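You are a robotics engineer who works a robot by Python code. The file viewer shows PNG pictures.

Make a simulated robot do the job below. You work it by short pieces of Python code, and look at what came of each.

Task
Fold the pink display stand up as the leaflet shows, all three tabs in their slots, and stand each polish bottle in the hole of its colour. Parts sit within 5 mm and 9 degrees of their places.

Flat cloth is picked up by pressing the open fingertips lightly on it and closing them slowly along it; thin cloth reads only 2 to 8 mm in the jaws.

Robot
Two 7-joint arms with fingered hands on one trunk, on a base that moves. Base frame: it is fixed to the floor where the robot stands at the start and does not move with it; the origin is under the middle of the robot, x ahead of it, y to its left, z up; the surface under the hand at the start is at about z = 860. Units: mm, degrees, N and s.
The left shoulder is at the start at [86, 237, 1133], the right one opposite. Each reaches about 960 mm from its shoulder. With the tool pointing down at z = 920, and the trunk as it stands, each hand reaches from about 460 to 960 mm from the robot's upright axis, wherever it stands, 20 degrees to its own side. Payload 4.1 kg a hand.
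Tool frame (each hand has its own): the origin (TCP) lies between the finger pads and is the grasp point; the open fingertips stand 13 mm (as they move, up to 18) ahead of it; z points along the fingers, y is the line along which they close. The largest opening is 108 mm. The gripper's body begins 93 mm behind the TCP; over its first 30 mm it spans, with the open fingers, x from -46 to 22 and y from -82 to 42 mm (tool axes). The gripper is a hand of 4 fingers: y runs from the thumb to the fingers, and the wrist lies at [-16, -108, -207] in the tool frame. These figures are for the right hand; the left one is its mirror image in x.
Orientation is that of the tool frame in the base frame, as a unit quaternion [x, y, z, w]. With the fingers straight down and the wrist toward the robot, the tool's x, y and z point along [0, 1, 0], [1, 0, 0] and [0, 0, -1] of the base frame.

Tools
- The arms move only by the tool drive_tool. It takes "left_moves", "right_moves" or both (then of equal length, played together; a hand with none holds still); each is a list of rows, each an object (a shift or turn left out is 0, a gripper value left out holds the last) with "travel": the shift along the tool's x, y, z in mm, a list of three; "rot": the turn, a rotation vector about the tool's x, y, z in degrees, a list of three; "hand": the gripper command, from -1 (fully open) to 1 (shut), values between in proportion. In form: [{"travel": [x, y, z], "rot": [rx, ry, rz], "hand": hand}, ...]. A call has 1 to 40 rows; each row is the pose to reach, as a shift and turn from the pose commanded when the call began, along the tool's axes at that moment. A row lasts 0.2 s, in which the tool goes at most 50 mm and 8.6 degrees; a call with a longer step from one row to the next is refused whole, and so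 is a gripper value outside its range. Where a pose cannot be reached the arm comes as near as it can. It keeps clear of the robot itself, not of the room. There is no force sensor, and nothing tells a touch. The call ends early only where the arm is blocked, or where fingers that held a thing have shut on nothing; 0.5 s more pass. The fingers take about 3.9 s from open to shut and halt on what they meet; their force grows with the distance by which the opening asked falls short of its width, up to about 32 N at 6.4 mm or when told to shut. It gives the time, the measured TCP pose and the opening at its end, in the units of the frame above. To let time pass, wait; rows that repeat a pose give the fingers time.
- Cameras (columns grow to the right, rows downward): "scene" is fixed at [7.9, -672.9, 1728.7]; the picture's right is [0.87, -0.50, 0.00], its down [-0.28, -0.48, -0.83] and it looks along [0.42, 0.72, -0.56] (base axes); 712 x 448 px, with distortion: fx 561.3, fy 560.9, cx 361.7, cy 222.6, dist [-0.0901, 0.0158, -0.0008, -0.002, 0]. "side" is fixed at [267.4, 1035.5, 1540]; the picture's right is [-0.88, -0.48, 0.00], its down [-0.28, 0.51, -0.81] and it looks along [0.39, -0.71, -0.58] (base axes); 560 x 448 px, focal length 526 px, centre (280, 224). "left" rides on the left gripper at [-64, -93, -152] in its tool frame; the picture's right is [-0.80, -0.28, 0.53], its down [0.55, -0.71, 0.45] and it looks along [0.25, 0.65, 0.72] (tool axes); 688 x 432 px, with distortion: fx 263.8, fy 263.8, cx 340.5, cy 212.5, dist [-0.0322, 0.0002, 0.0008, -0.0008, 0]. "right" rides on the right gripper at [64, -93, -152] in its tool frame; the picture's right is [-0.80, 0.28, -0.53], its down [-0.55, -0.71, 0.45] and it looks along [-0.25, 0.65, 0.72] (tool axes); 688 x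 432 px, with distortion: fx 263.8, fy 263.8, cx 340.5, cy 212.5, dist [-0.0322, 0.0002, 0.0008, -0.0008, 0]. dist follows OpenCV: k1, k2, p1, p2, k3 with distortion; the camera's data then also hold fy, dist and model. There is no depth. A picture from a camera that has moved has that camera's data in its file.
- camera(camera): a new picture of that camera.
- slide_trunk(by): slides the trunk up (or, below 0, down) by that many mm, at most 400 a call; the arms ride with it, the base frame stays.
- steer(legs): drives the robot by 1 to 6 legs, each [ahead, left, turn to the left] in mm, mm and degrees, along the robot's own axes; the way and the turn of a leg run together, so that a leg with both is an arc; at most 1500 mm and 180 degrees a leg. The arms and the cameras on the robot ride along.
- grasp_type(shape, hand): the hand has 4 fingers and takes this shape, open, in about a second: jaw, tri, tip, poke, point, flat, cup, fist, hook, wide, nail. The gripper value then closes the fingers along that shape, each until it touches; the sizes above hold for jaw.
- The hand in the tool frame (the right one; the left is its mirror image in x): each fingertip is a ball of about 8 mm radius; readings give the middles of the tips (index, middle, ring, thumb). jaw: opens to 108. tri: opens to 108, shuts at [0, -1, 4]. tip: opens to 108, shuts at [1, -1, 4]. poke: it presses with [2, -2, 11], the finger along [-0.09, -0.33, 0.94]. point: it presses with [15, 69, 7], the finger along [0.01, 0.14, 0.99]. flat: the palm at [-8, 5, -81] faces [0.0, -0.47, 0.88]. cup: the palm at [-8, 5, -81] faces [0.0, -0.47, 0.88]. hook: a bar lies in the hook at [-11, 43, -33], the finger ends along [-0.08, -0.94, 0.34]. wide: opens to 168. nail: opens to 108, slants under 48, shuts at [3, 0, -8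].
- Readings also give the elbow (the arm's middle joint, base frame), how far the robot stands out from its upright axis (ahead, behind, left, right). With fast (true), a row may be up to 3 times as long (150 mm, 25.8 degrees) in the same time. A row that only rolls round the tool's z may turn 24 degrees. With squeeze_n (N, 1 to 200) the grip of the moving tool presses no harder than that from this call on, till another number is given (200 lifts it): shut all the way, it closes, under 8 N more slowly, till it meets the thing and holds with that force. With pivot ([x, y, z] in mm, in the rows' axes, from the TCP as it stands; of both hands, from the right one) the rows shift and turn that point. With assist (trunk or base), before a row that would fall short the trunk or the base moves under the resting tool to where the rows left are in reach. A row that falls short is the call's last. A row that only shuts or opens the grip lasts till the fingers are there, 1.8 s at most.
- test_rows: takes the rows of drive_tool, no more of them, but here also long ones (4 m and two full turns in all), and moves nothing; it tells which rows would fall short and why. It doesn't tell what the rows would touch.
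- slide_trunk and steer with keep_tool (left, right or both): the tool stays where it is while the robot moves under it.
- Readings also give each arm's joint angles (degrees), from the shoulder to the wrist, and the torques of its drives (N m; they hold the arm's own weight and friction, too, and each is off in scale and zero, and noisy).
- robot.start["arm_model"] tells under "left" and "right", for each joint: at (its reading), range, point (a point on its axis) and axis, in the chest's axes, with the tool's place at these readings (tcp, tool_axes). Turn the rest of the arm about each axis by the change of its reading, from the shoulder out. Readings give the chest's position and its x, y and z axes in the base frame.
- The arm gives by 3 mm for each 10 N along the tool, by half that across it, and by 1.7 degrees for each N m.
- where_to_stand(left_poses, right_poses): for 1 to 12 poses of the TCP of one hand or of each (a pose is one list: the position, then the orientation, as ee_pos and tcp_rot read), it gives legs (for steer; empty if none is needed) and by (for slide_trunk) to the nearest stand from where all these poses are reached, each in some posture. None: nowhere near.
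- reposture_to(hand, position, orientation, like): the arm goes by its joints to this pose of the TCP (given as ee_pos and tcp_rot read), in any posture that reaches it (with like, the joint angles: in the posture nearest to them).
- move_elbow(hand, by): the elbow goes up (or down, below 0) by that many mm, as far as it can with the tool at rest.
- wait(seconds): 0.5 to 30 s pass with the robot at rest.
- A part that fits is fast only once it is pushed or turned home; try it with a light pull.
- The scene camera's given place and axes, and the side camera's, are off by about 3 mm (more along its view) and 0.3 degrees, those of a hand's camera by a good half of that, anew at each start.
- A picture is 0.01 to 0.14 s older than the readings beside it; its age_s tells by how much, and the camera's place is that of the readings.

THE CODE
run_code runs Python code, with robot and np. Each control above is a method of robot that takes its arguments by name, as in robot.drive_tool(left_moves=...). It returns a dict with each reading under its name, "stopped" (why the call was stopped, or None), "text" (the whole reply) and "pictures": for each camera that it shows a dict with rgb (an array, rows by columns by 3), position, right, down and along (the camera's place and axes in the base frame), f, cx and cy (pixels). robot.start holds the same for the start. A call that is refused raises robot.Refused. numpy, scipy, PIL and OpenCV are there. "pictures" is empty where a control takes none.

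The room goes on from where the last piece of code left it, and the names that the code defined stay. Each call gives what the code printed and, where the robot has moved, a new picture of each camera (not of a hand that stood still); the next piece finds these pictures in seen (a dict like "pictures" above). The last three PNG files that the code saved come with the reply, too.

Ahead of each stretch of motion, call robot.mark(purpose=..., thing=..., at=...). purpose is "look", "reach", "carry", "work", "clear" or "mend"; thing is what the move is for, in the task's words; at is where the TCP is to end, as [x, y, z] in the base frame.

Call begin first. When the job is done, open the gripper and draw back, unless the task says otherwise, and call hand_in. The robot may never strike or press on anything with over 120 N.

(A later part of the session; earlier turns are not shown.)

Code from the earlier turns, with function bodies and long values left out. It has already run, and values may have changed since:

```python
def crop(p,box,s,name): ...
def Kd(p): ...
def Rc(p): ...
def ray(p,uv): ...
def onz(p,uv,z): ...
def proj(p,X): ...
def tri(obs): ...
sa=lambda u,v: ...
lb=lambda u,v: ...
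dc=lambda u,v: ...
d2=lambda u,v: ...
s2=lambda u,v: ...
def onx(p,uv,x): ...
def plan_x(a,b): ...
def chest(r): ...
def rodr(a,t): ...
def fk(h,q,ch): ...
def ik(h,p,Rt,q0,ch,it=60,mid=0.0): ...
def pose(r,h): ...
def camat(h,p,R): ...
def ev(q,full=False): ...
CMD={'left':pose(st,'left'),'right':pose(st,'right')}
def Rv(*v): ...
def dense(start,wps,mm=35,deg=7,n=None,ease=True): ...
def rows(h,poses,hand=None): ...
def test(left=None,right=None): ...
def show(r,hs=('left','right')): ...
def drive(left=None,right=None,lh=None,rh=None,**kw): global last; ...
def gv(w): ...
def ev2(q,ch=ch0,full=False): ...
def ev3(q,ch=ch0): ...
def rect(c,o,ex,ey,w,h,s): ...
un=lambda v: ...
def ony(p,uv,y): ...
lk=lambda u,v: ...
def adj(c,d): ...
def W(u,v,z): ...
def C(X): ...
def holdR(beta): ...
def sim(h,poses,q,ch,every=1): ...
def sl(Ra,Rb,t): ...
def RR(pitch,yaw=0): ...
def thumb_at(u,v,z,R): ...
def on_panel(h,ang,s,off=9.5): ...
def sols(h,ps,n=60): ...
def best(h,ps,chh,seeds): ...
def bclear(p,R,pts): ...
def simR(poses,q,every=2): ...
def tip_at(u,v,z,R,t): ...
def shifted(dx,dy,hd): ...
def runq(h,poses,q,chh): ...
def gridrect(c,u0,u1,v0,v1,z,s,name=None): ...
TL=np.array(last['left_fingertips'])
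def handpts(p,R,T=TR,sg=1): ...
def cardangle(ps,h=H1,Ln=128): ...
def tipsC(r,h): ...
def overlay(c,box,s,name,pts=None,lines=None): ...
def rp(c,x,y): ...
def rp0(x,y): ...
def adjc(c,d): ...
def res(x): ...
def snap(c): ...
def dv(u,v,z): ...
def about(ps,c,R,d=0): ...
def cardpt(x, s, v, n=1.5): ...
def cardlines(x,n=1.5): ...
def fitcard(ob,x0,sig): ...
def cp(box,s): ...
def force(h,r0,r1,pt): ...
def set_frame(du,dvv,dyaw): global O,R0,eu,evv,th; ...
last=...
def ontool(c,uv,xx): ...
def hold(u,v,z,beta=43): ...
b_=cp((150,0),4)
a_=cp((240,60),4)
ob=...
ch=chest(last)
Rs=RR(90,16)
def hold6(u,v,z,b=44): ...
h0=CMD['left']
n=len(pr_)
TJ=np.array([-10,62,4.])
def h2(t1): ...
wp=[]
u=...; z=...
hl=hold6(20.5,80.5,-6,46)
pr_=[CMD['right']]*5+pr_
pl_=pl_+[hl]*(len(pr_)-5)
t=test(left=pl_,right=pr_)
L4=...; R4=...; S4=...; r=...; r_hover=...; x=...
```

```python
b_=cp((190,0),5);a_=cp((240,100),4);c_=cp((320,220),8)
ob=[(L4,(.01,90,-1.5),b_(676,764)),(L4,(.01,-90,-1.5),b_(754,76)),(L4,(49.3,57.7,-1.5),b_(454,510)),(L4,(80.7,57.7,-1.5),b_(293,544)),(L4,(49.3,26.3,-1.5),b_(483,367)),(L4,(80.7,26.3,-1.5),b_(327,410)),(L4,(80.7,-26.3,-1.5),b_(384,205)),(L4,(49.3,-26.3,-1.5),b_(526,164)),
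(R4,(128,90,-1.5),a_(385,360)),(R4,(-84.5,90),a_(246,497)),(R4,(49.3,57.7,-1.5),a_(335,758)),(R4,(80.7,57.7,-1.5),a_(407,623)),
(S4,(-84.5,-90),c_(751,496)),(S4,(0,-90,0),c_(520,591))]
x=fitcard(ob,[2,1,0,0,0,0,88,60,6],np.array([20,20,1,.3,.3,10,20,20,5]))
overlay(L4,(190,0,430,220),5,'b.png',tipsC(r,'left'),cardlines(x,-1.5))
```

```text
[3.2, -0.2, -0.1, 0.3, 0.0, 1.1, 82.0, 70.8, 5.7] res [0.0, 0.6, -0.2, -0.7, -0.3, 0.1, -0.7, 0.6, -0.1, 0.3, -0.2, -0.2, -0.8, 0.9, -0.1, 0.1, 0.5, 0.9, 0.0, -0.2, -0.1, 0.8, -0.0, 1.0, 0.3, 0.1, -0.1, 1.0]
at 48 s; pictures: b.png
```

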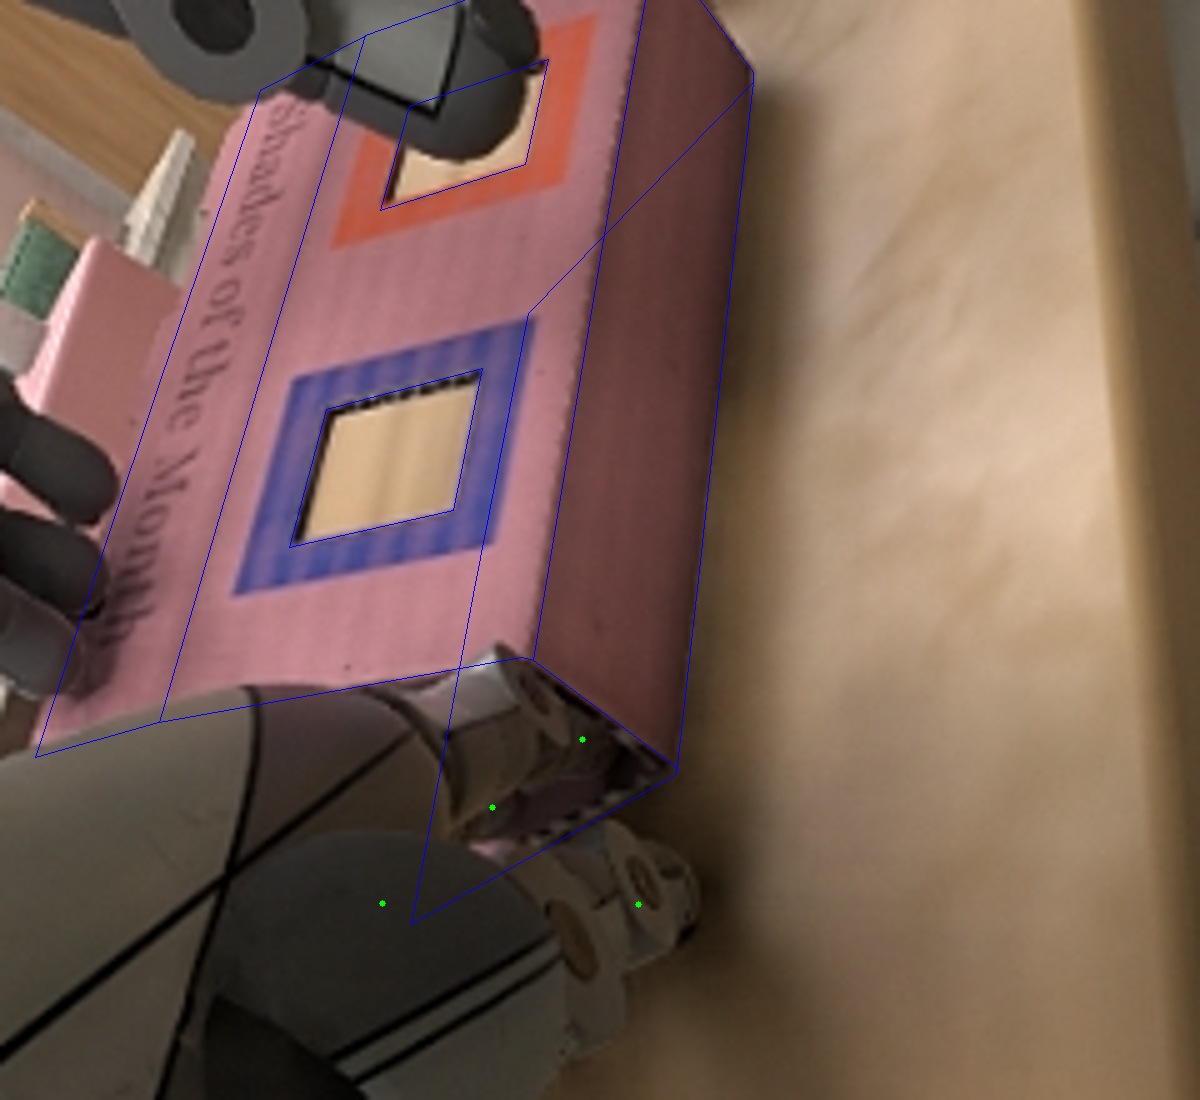

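```python
set_frame(3.2,-.2,1.1)
def fing(u,z,pitch,y,v=58,tz=4): return tip_at(u,v,z,RR(pitch,0),[-10,y,tz])
wp=[fing(84,54,91,58),fing(87.5,31,93,52)]
pr_=dense(CMD['right'],wp,n=8)
g=[gv(w) for w in np.linspace(106,87,8)]
robot.mark(purpose='work',thing='pink display stand (fold 2: top level)',at=pr_[-1][0].tolist())
r=drive(left=[CMD['left']]*8,right=pr_,rh=g)
def look3(x):
    global L4,S4,R4
    print(tipsC(last,'left'),tipsC(last,'right'),force('left',r_hover,last,W(30,82,0)))
    L4=snap('left');S4=snap('scene');R4=snap('right')
    overlay(L4,(190,0,430,220),5,'b.png',None,cardlines(x,-1.5))
    overlay(R4,(240,140,480,380),4,'a.png',None,cardlines(x,-1.5)[:3])
    overlay(S4,(360,250,430,305),14,'c.png',None,cardlines(x,0)[1:2])
look3(np.array([0,0,0,0,0,0,83,99,6.]))
```

```text
frame [549.8 249.1 863.3] 1.6858007053204667
t 50.0 stopped None chest [3.9, 220.7, 1125.1]
left [528.8 427.4 844. ] err [-0.8  0.8  5.3] [-2.4 -1.1 -0.5] open 0.0 
  q [100.1, 82.0, -119.9, 124.1, -123.4, 21.9, -153.9] elbow [335.2, 733.9, 1266.8] 
  tq [10.3, 1.1, 3.3, 0.36, 0.36, 0.99, -0.15] 
  tips [[-13.4, 104.3, -27.2], [11.6, 114.2, -20.3], [35.6, 104.9, -26.1], [-14.3, 54.1, -31.1]]
right [584.8 317.2 903.3] err [ 1.2 -1.   2.3] [-0.1 -0.4  0. ] open 86.6 
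  q [93.4, 18.1, -76.3, 86.8, -120.7, 81.0, -97.4] elbow [453.5, -30.1, 1169.9] 
  tq [17.96, 8.27, 7.39, 2.41, 0.2, -0.38, 0.0] 
  tips [[8.5, 51.2, 4.6], [-10.3, 53.8, 2.6], [-28.1, 50.8, 0.3], [-6.6, -51.6, 3.3]]
[[ 17.4  78.1   4.3]
 [ 44.9  82.    3.8]
 [ 59.5 100.7  15.2]
 [ -8.4 121.2   7.6]] [[ 87.9  75.5  33.1]
 [ 90.6  56.7  35. ]
 [ 87.7  38.9  37.5]
 [-14.7  60.4  39.1]] [ 0.9 -1.1  8.8]
at 50 s; pictures: scene, right, side, b.png, a.png, c.png
```

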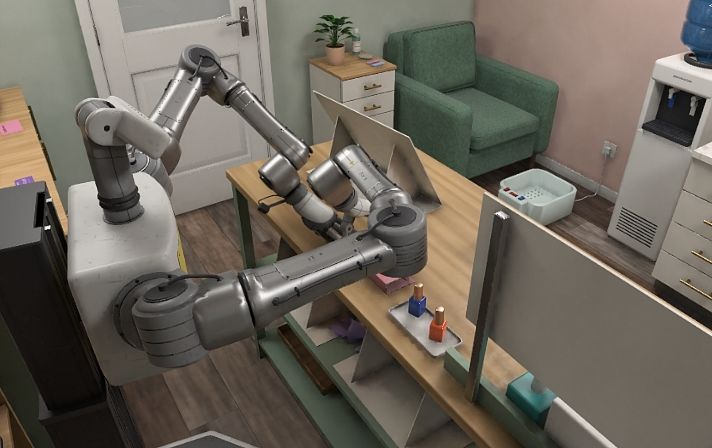

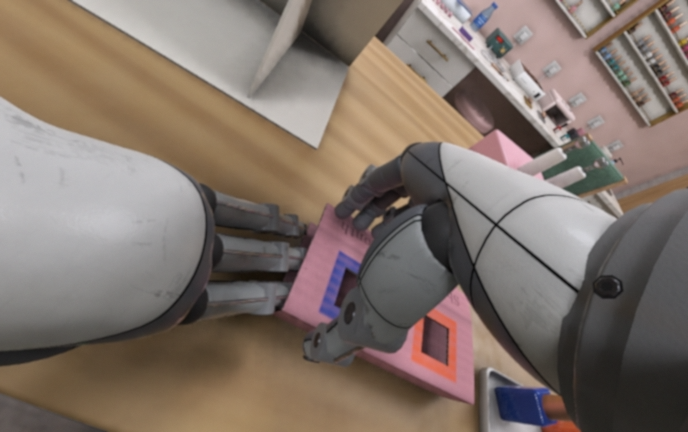

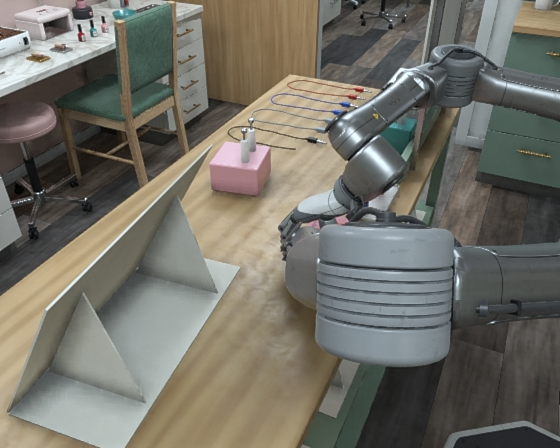

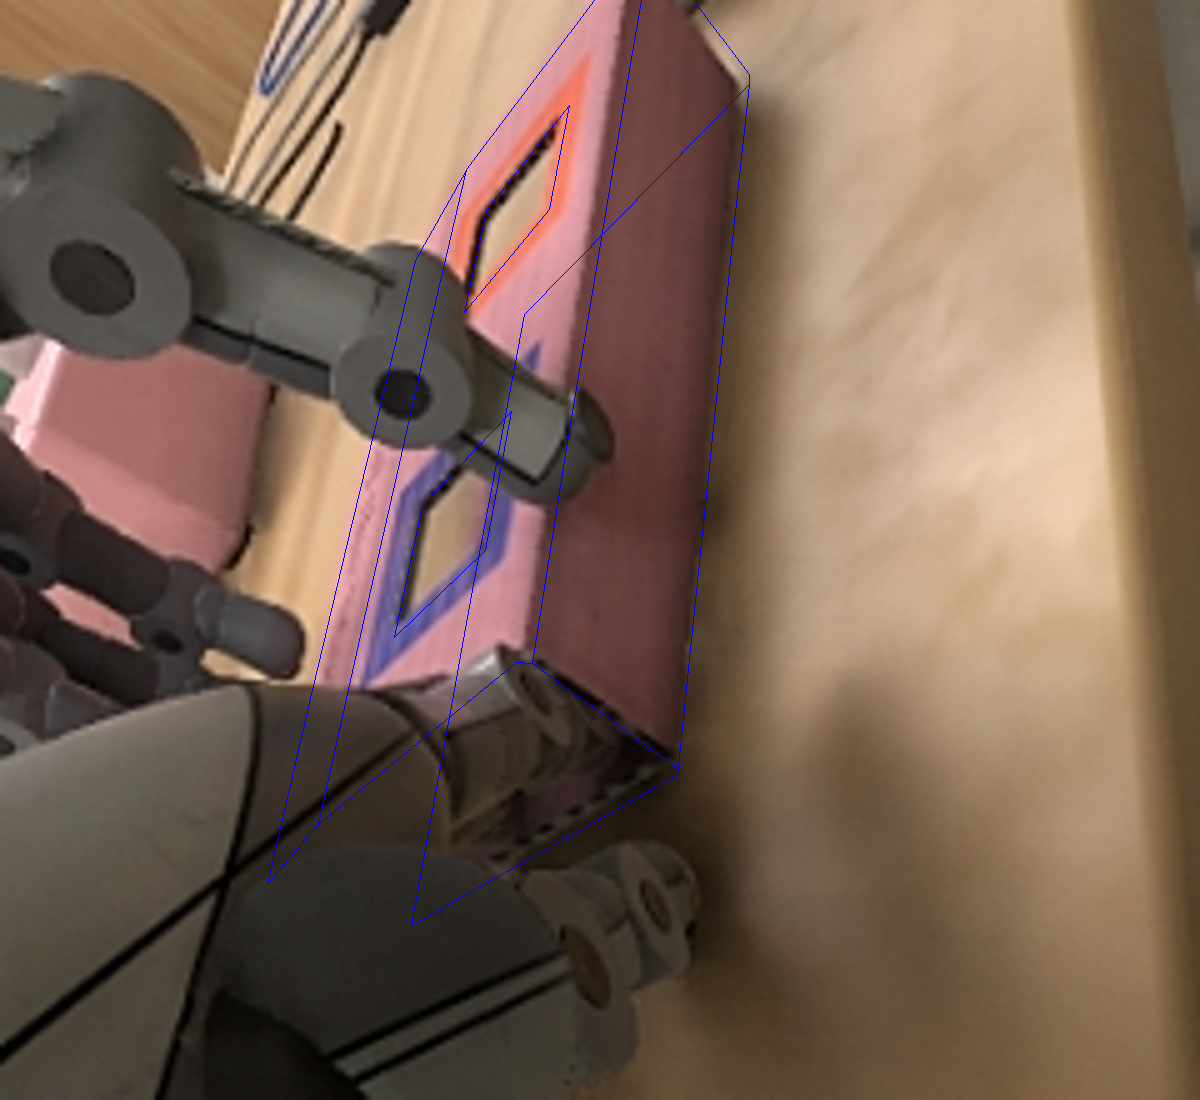

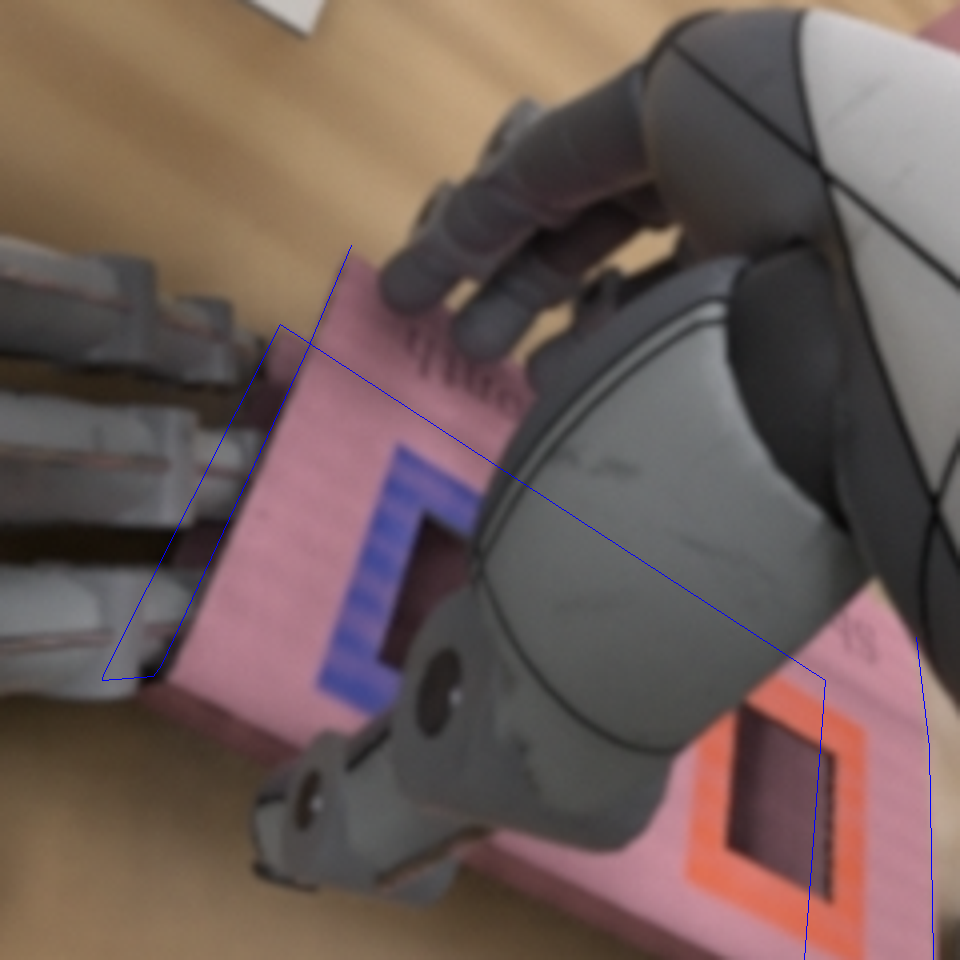

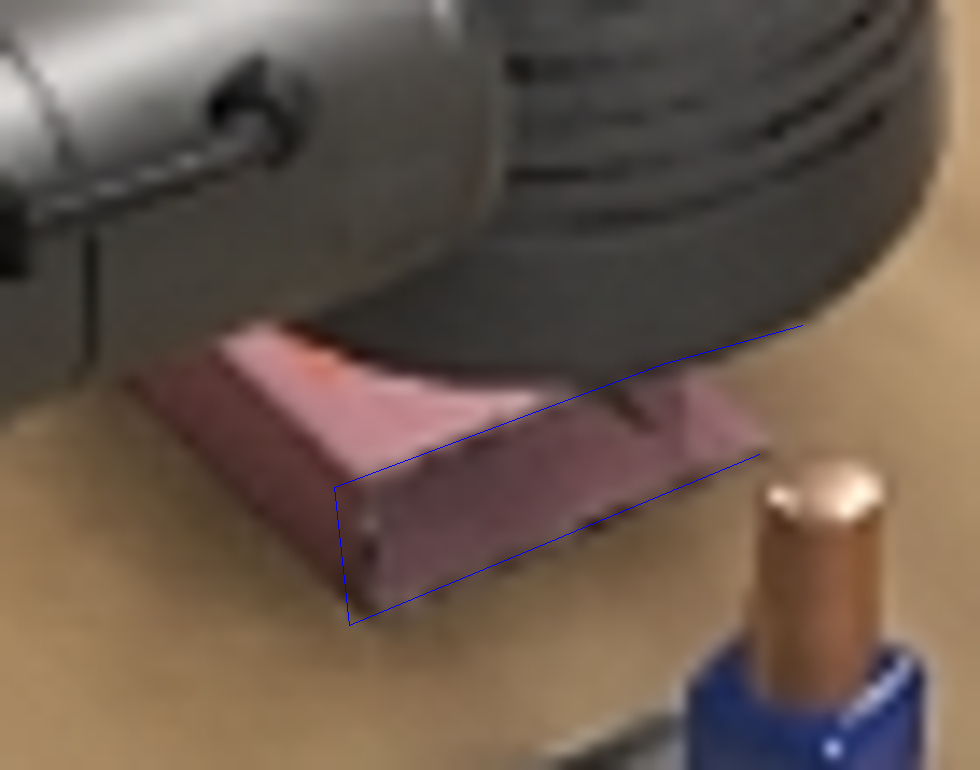

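```python
set_frame(1.2,-.5,.8)
wp=[fing(85.5,21,95,51),fing(81,13.5,97,48.5)]
pr_=dense(CMD['right'],wp,n=7)
g=[gv(w) for w in [87,87,87,84,84,81,81]]
robot.mark(purpose='work',thing='pink display stand (fold 3: tab flap down)',at=pr_[-1][0].tolist())
r=drive(left=[CMD['left']]*7,right=pr_,rh=g)
look3(np.array([0,0,0,0,0,0,81,103,38.]))
```

```text
frame [551.  248.7 863.3] 2.4858007053204667
t 51.9 stopped None chest [4.5, 220.4, 1125.2]
left [530.4 426.1 843.3] err [ 0.8 -0.5  4.6] [-2.4 -1.1 -0.4] open 0.0 
  q [100.0, 82.1, -119.8, 124.2, -123.7, 21.9, -153.7] elbow [335.1, 733.6, 1266.4] 
  tq [10.79, 1.17, 3.39, 0.39, 0.24, 0.87, -0.29] 
  tips [[-13.4, 104.3, -27.2], [12.0, 113.0, -20.1], [35.6, 104.9, -26.1], [-14.3, 54.1, -31.1]]
right [581.6 318.3 889.4] err [0.2 0.2 2.7] [ 0. -1. -0.] open 79.5 
  q [92.1, 17.4, -76.2, 84.0, -118.1, 80.1, -100.6] elbow [449.6, -26.4, 1157.3] 
  tq [17.17, 6.23, 6.97, 1.84, 0.46, -0.55, -0.15] 
  tips [[8.8, 47.9, 4.8], [-10.4, 49.8, 4.7], [-27.9, 46.1, 0.3], [-4.6, -43.2, 2.4]]
[[ 19.1  77.1   3.7]
 [ 46.4  81.9   3. ]
 [ 61.4  99.2  14.5]
 [ -6.3 120.5   7. ]] [[80.7 77.  16.3]
 [82.6 57.8 16.2]
 [79.4 40.3 21. ]
 [-9.6 63.7 28.2]] [ 1.1 -1.2  8. ]
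at 52 s; pictures: scene, right, side, b.png, a.png, c.png
```

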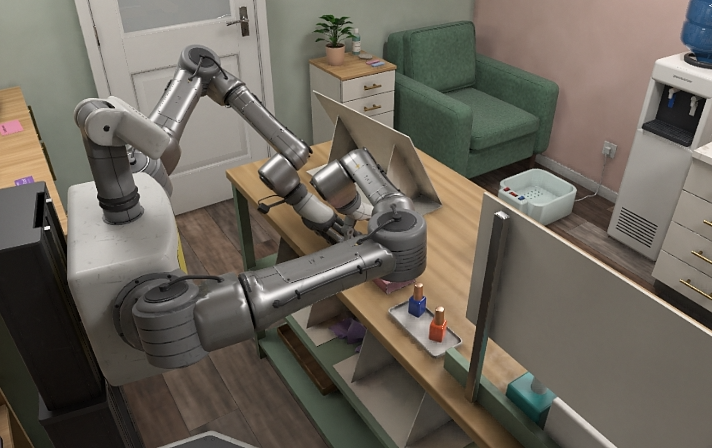

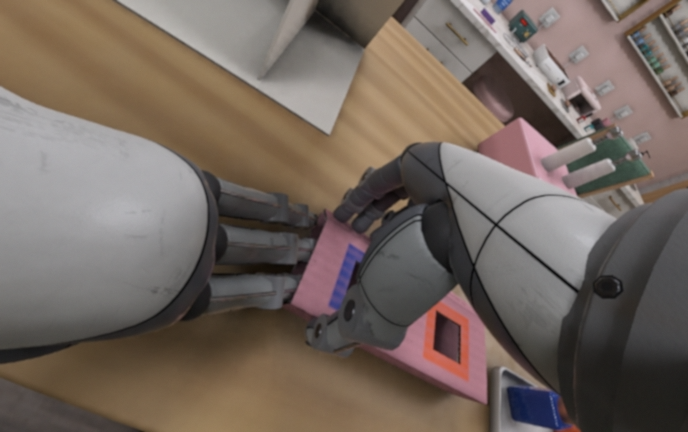

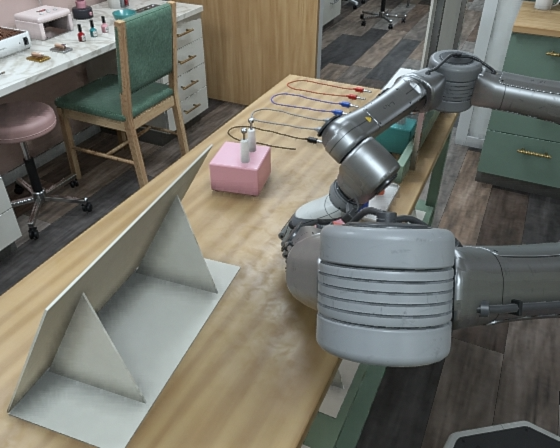

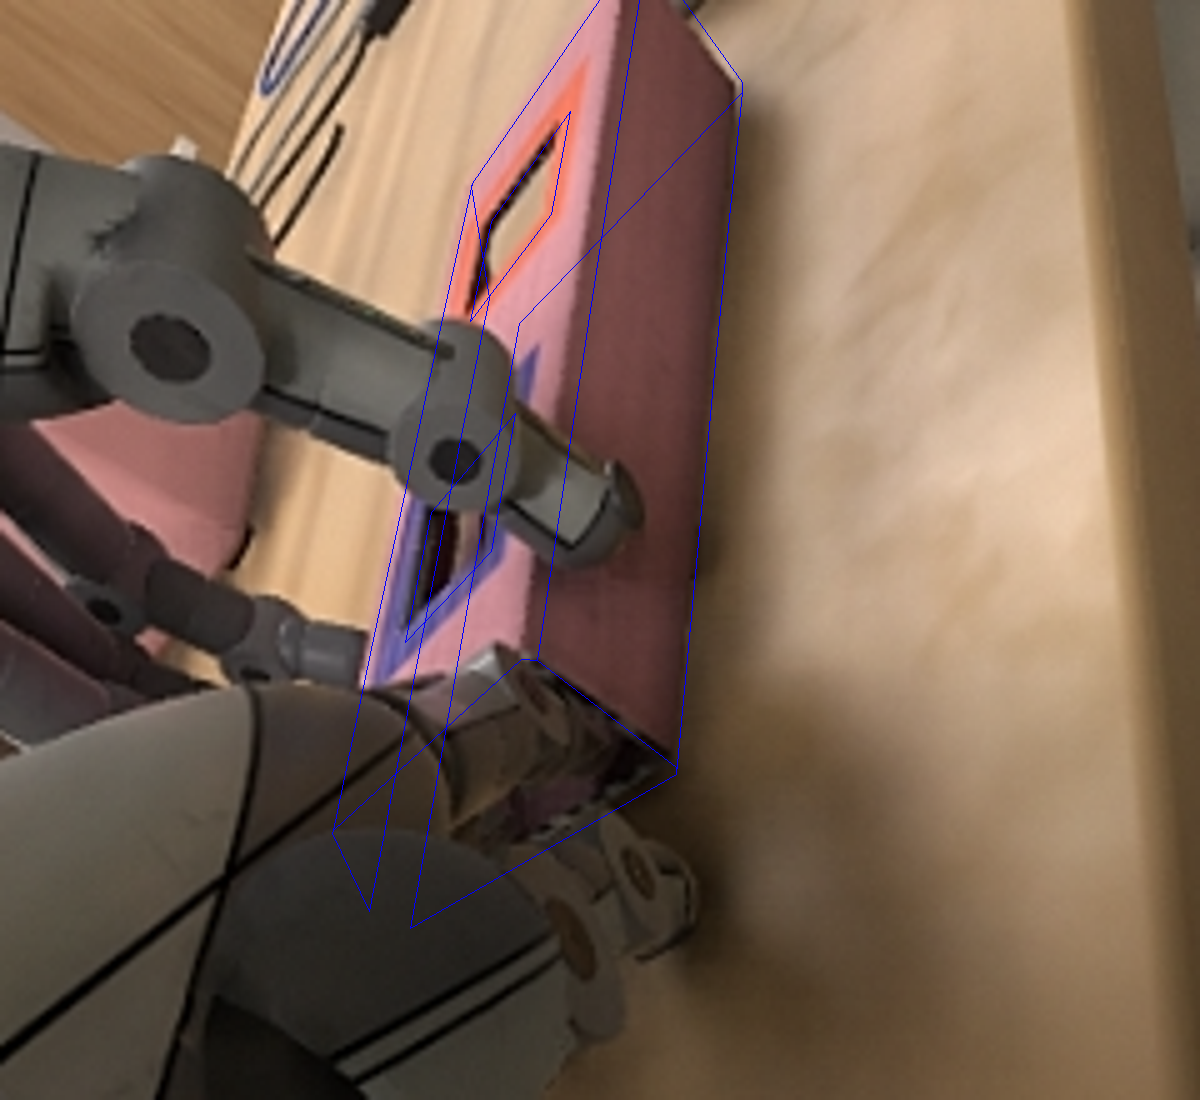

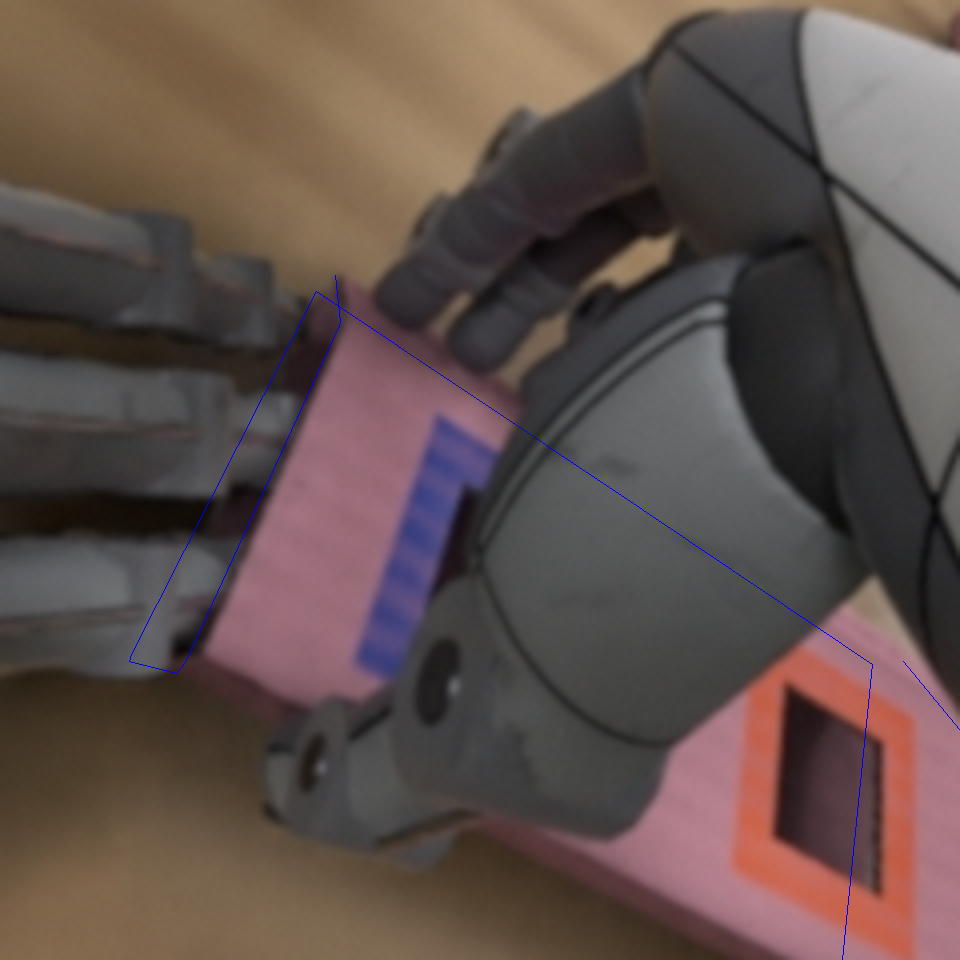

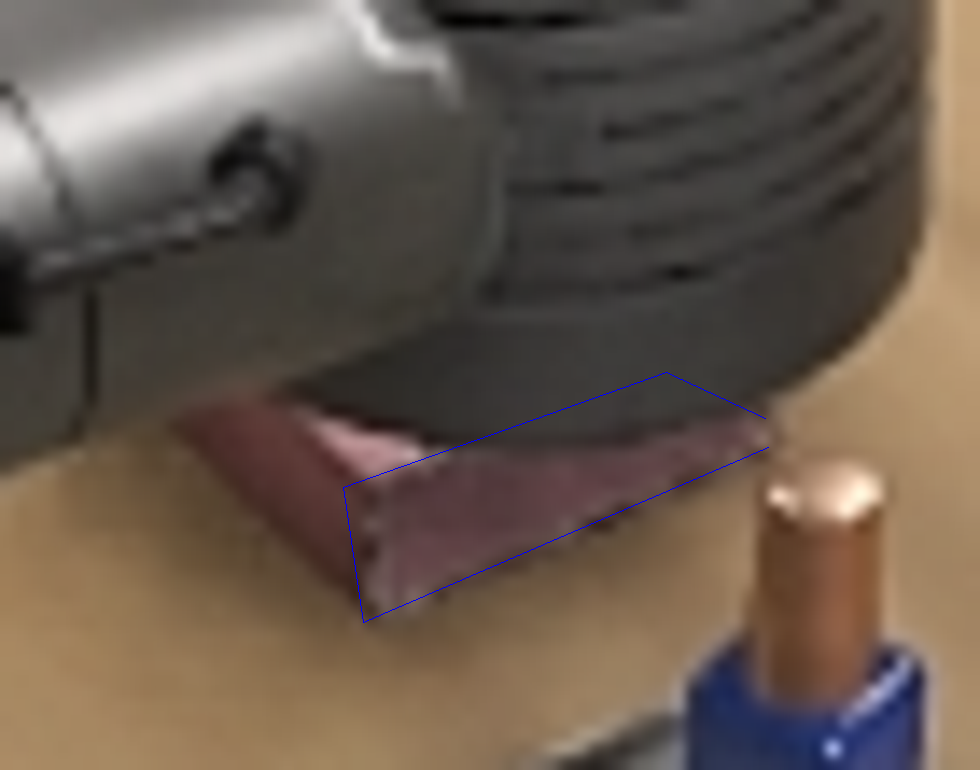

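```python
pr_=[fing(81,16,96.5,48),fing(80,17.5,96,46),fing(78.5,17.5,96.5,44.5),fing(77,17,97,43.5),fing(76,16.5,97,43)]
g=[gv(w) for w in [81,77,73,69.5,66]]
robot.mark(purpose='work',thing='pink display stand (fold 3: tabs to the slots)',at=pr_[-1][0].tolist())
r=drive(left=[CMD['left']]*5,right=pr_,rh=g)
look3(np.array([0,0,0,0,0,0,87,91,75.]))
```

```text
t 53.4 stopped None chest [4.8, 220.8, 1125.2]
left [529.6 427.6 845.1] err [0.  1.  6.4] [-2.5 -1.1 -0.3] open 0.0 
  q [100.2, 82.1, -120.0, 124.2, -123.2, 21.7, -154.0] elbow [333.9, 730.4, 1265.6] 
  tq [9.93, 0.1, 3.49, 0.26, 0.07, 0.82, -0.24] 
  tips [[-12.8, 104.3, -26.8], [12.3, 112.7, -20.4], [35.6, 104.9, -26.1], [-13.0, 52.5, -30.5]]
right [582.6 318.4 891.4] err [0.8 0.3 2.4] [ 0.1 -0.6 -0.1] open 81.5 
  q [92.1, 17.6, -76.1, 84.0, -117.8, 80.0, -100.8] elbow [449.7, -29.8, 1159.3] 
  tq [17.76, 7.95, 7.12, 2.69, 0.83, -0.09, -0.06] 
  tips [[9.0, 49.1, 4.9], [-10.2, 51.1, 3.9], [-27.9, 46.1, 0.3], [-4.8, -44.8, 2.6]]
[[ 19.1  79.    5.5]
 [ 45.9  83.9   5.4]
 [ 60.8 100.9  16.5]
 [ -6.5 124.1   8.6]] [[ 82.8  77.3  17.8]
 [ 84.9  58.1  18.5]
 [ 80.3  40.4  22.6]
 [-10.2  63.5  30.5]] [-0.9  1.6 11.2]
at 53 s; pictures: scene, side, b.png, a.png, c.png
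```

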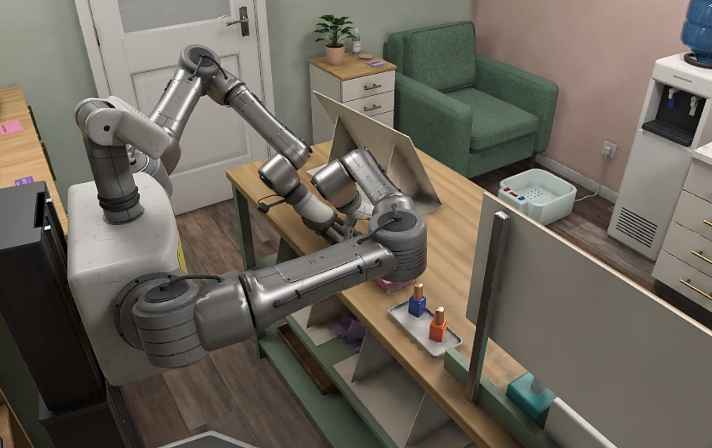

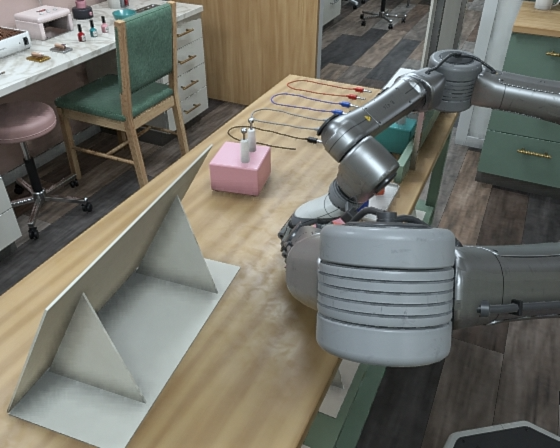

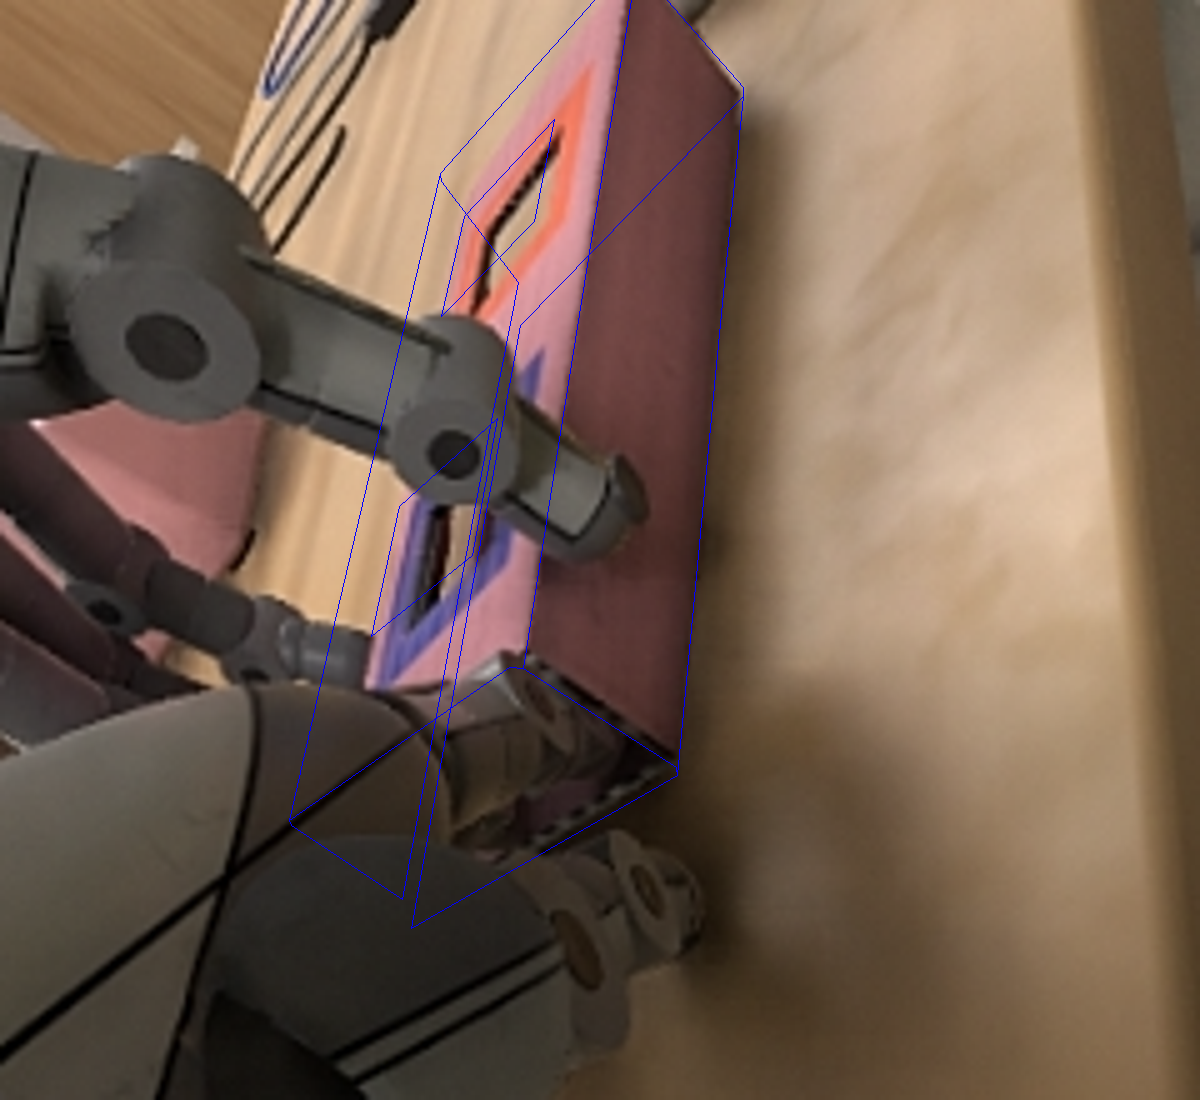

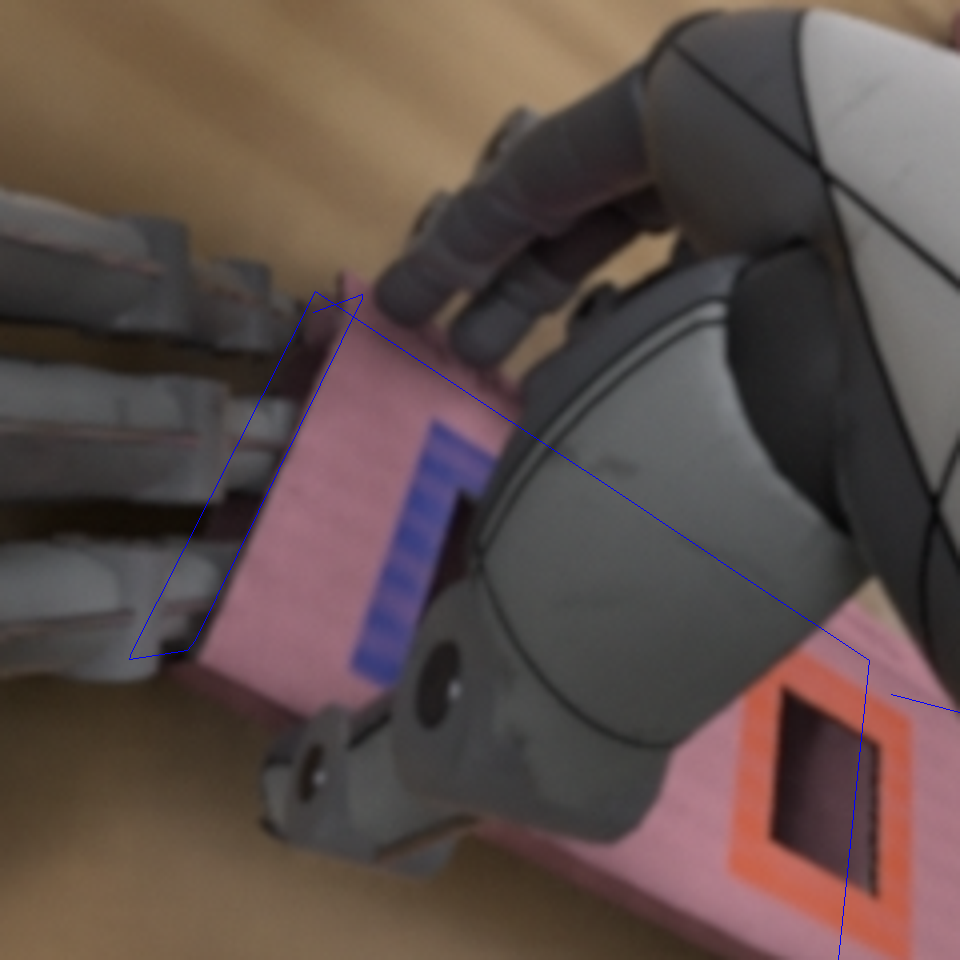

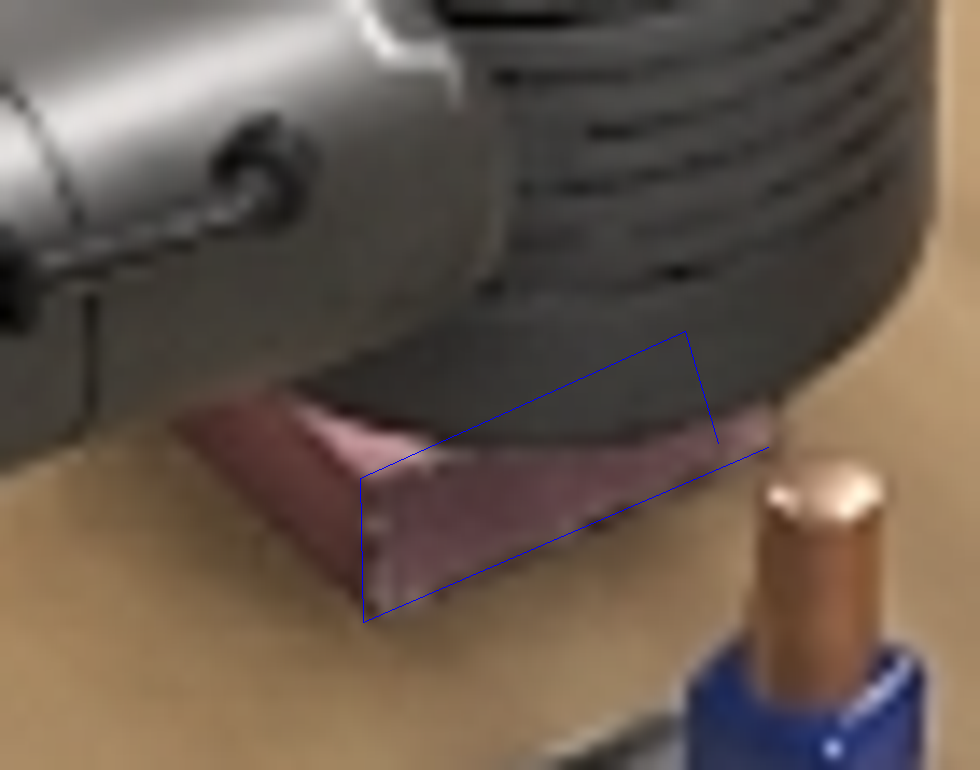

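```python
p0,Rr0=CMD['right']
pr_=[(p0+dv(-2,0,0),Rr0),(p0+dv(-5,0,-.5),Rr0),(p0+dv(-7,0,-1),Rr0)]
pr_+=[pr_[-1]]
robot.mark(purpose='work',thing='pink display stand (fold 3: tabs to the slots)',at=pr_[-1][0].tolist())
r=drive(left=[CMD['left']]*4,right=pr_,rh=[None,None,None,gv(62)])
look3(np.array([0,0,0,0,0,0,75,108,50.]))
```

```text
t 54.9 stopped None chest [5.9, 220.7, 1125.8]
left [528.1 427.1 844.7] err [-1.5  0.5  6. ] [-2.4 -1.4 -0.5] open 103.6 
  q [100.1, 82.3, -120.0, 124.3, -123.6, 21.7, -154.1] elbow [337.9, 734.1, 1268.5] 
  tq [10.77, 0.41, 3.83, -0.56, 0.37, 0.68, -0.03] 
  tips [[-14.1, 103.5, -26.5], [10.3, 114.4, -22.0], [35.6, 104.9, -26.1], [-14.7, 53.3, -30.3]]
right [578.3 316.9 890.4] err [ 3.5 -0.9  2.4] [ 0.  -0.7 -0. ] open 81.5 
  q [92.2, 17.7, -76.2, 85.1, -118.0, 80.4, -99.9] elbow [451.3, -31.5, 1158.2] 
  tq [16.53, 4.26, 6.4, 4.44, 2.22, -0.07, -0.24] 
  tips [[8.9, 50.5, 4.0], [-9.7, 52.2, 3.9], [-27.7, 47.3, -0.4], [-4.7, -42.7, 3.6]]
[[ 15.7  78.6   4.4]
 [ 42.6  80.6   6.2]
 [ 58.8 100.1  16.3]
 [ -9.3 122.2   7.6]] [[ 80.   75.8  17.6]
 [ 81.7  57.2  17.5]
 [ 77.2  39.2  22.3]
 [-12.6  62.3  28.2]] [-2.2  1.6 10.5]
at 55 s; pictures: scene, right, left, side, b.png, a.png, c.png
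```

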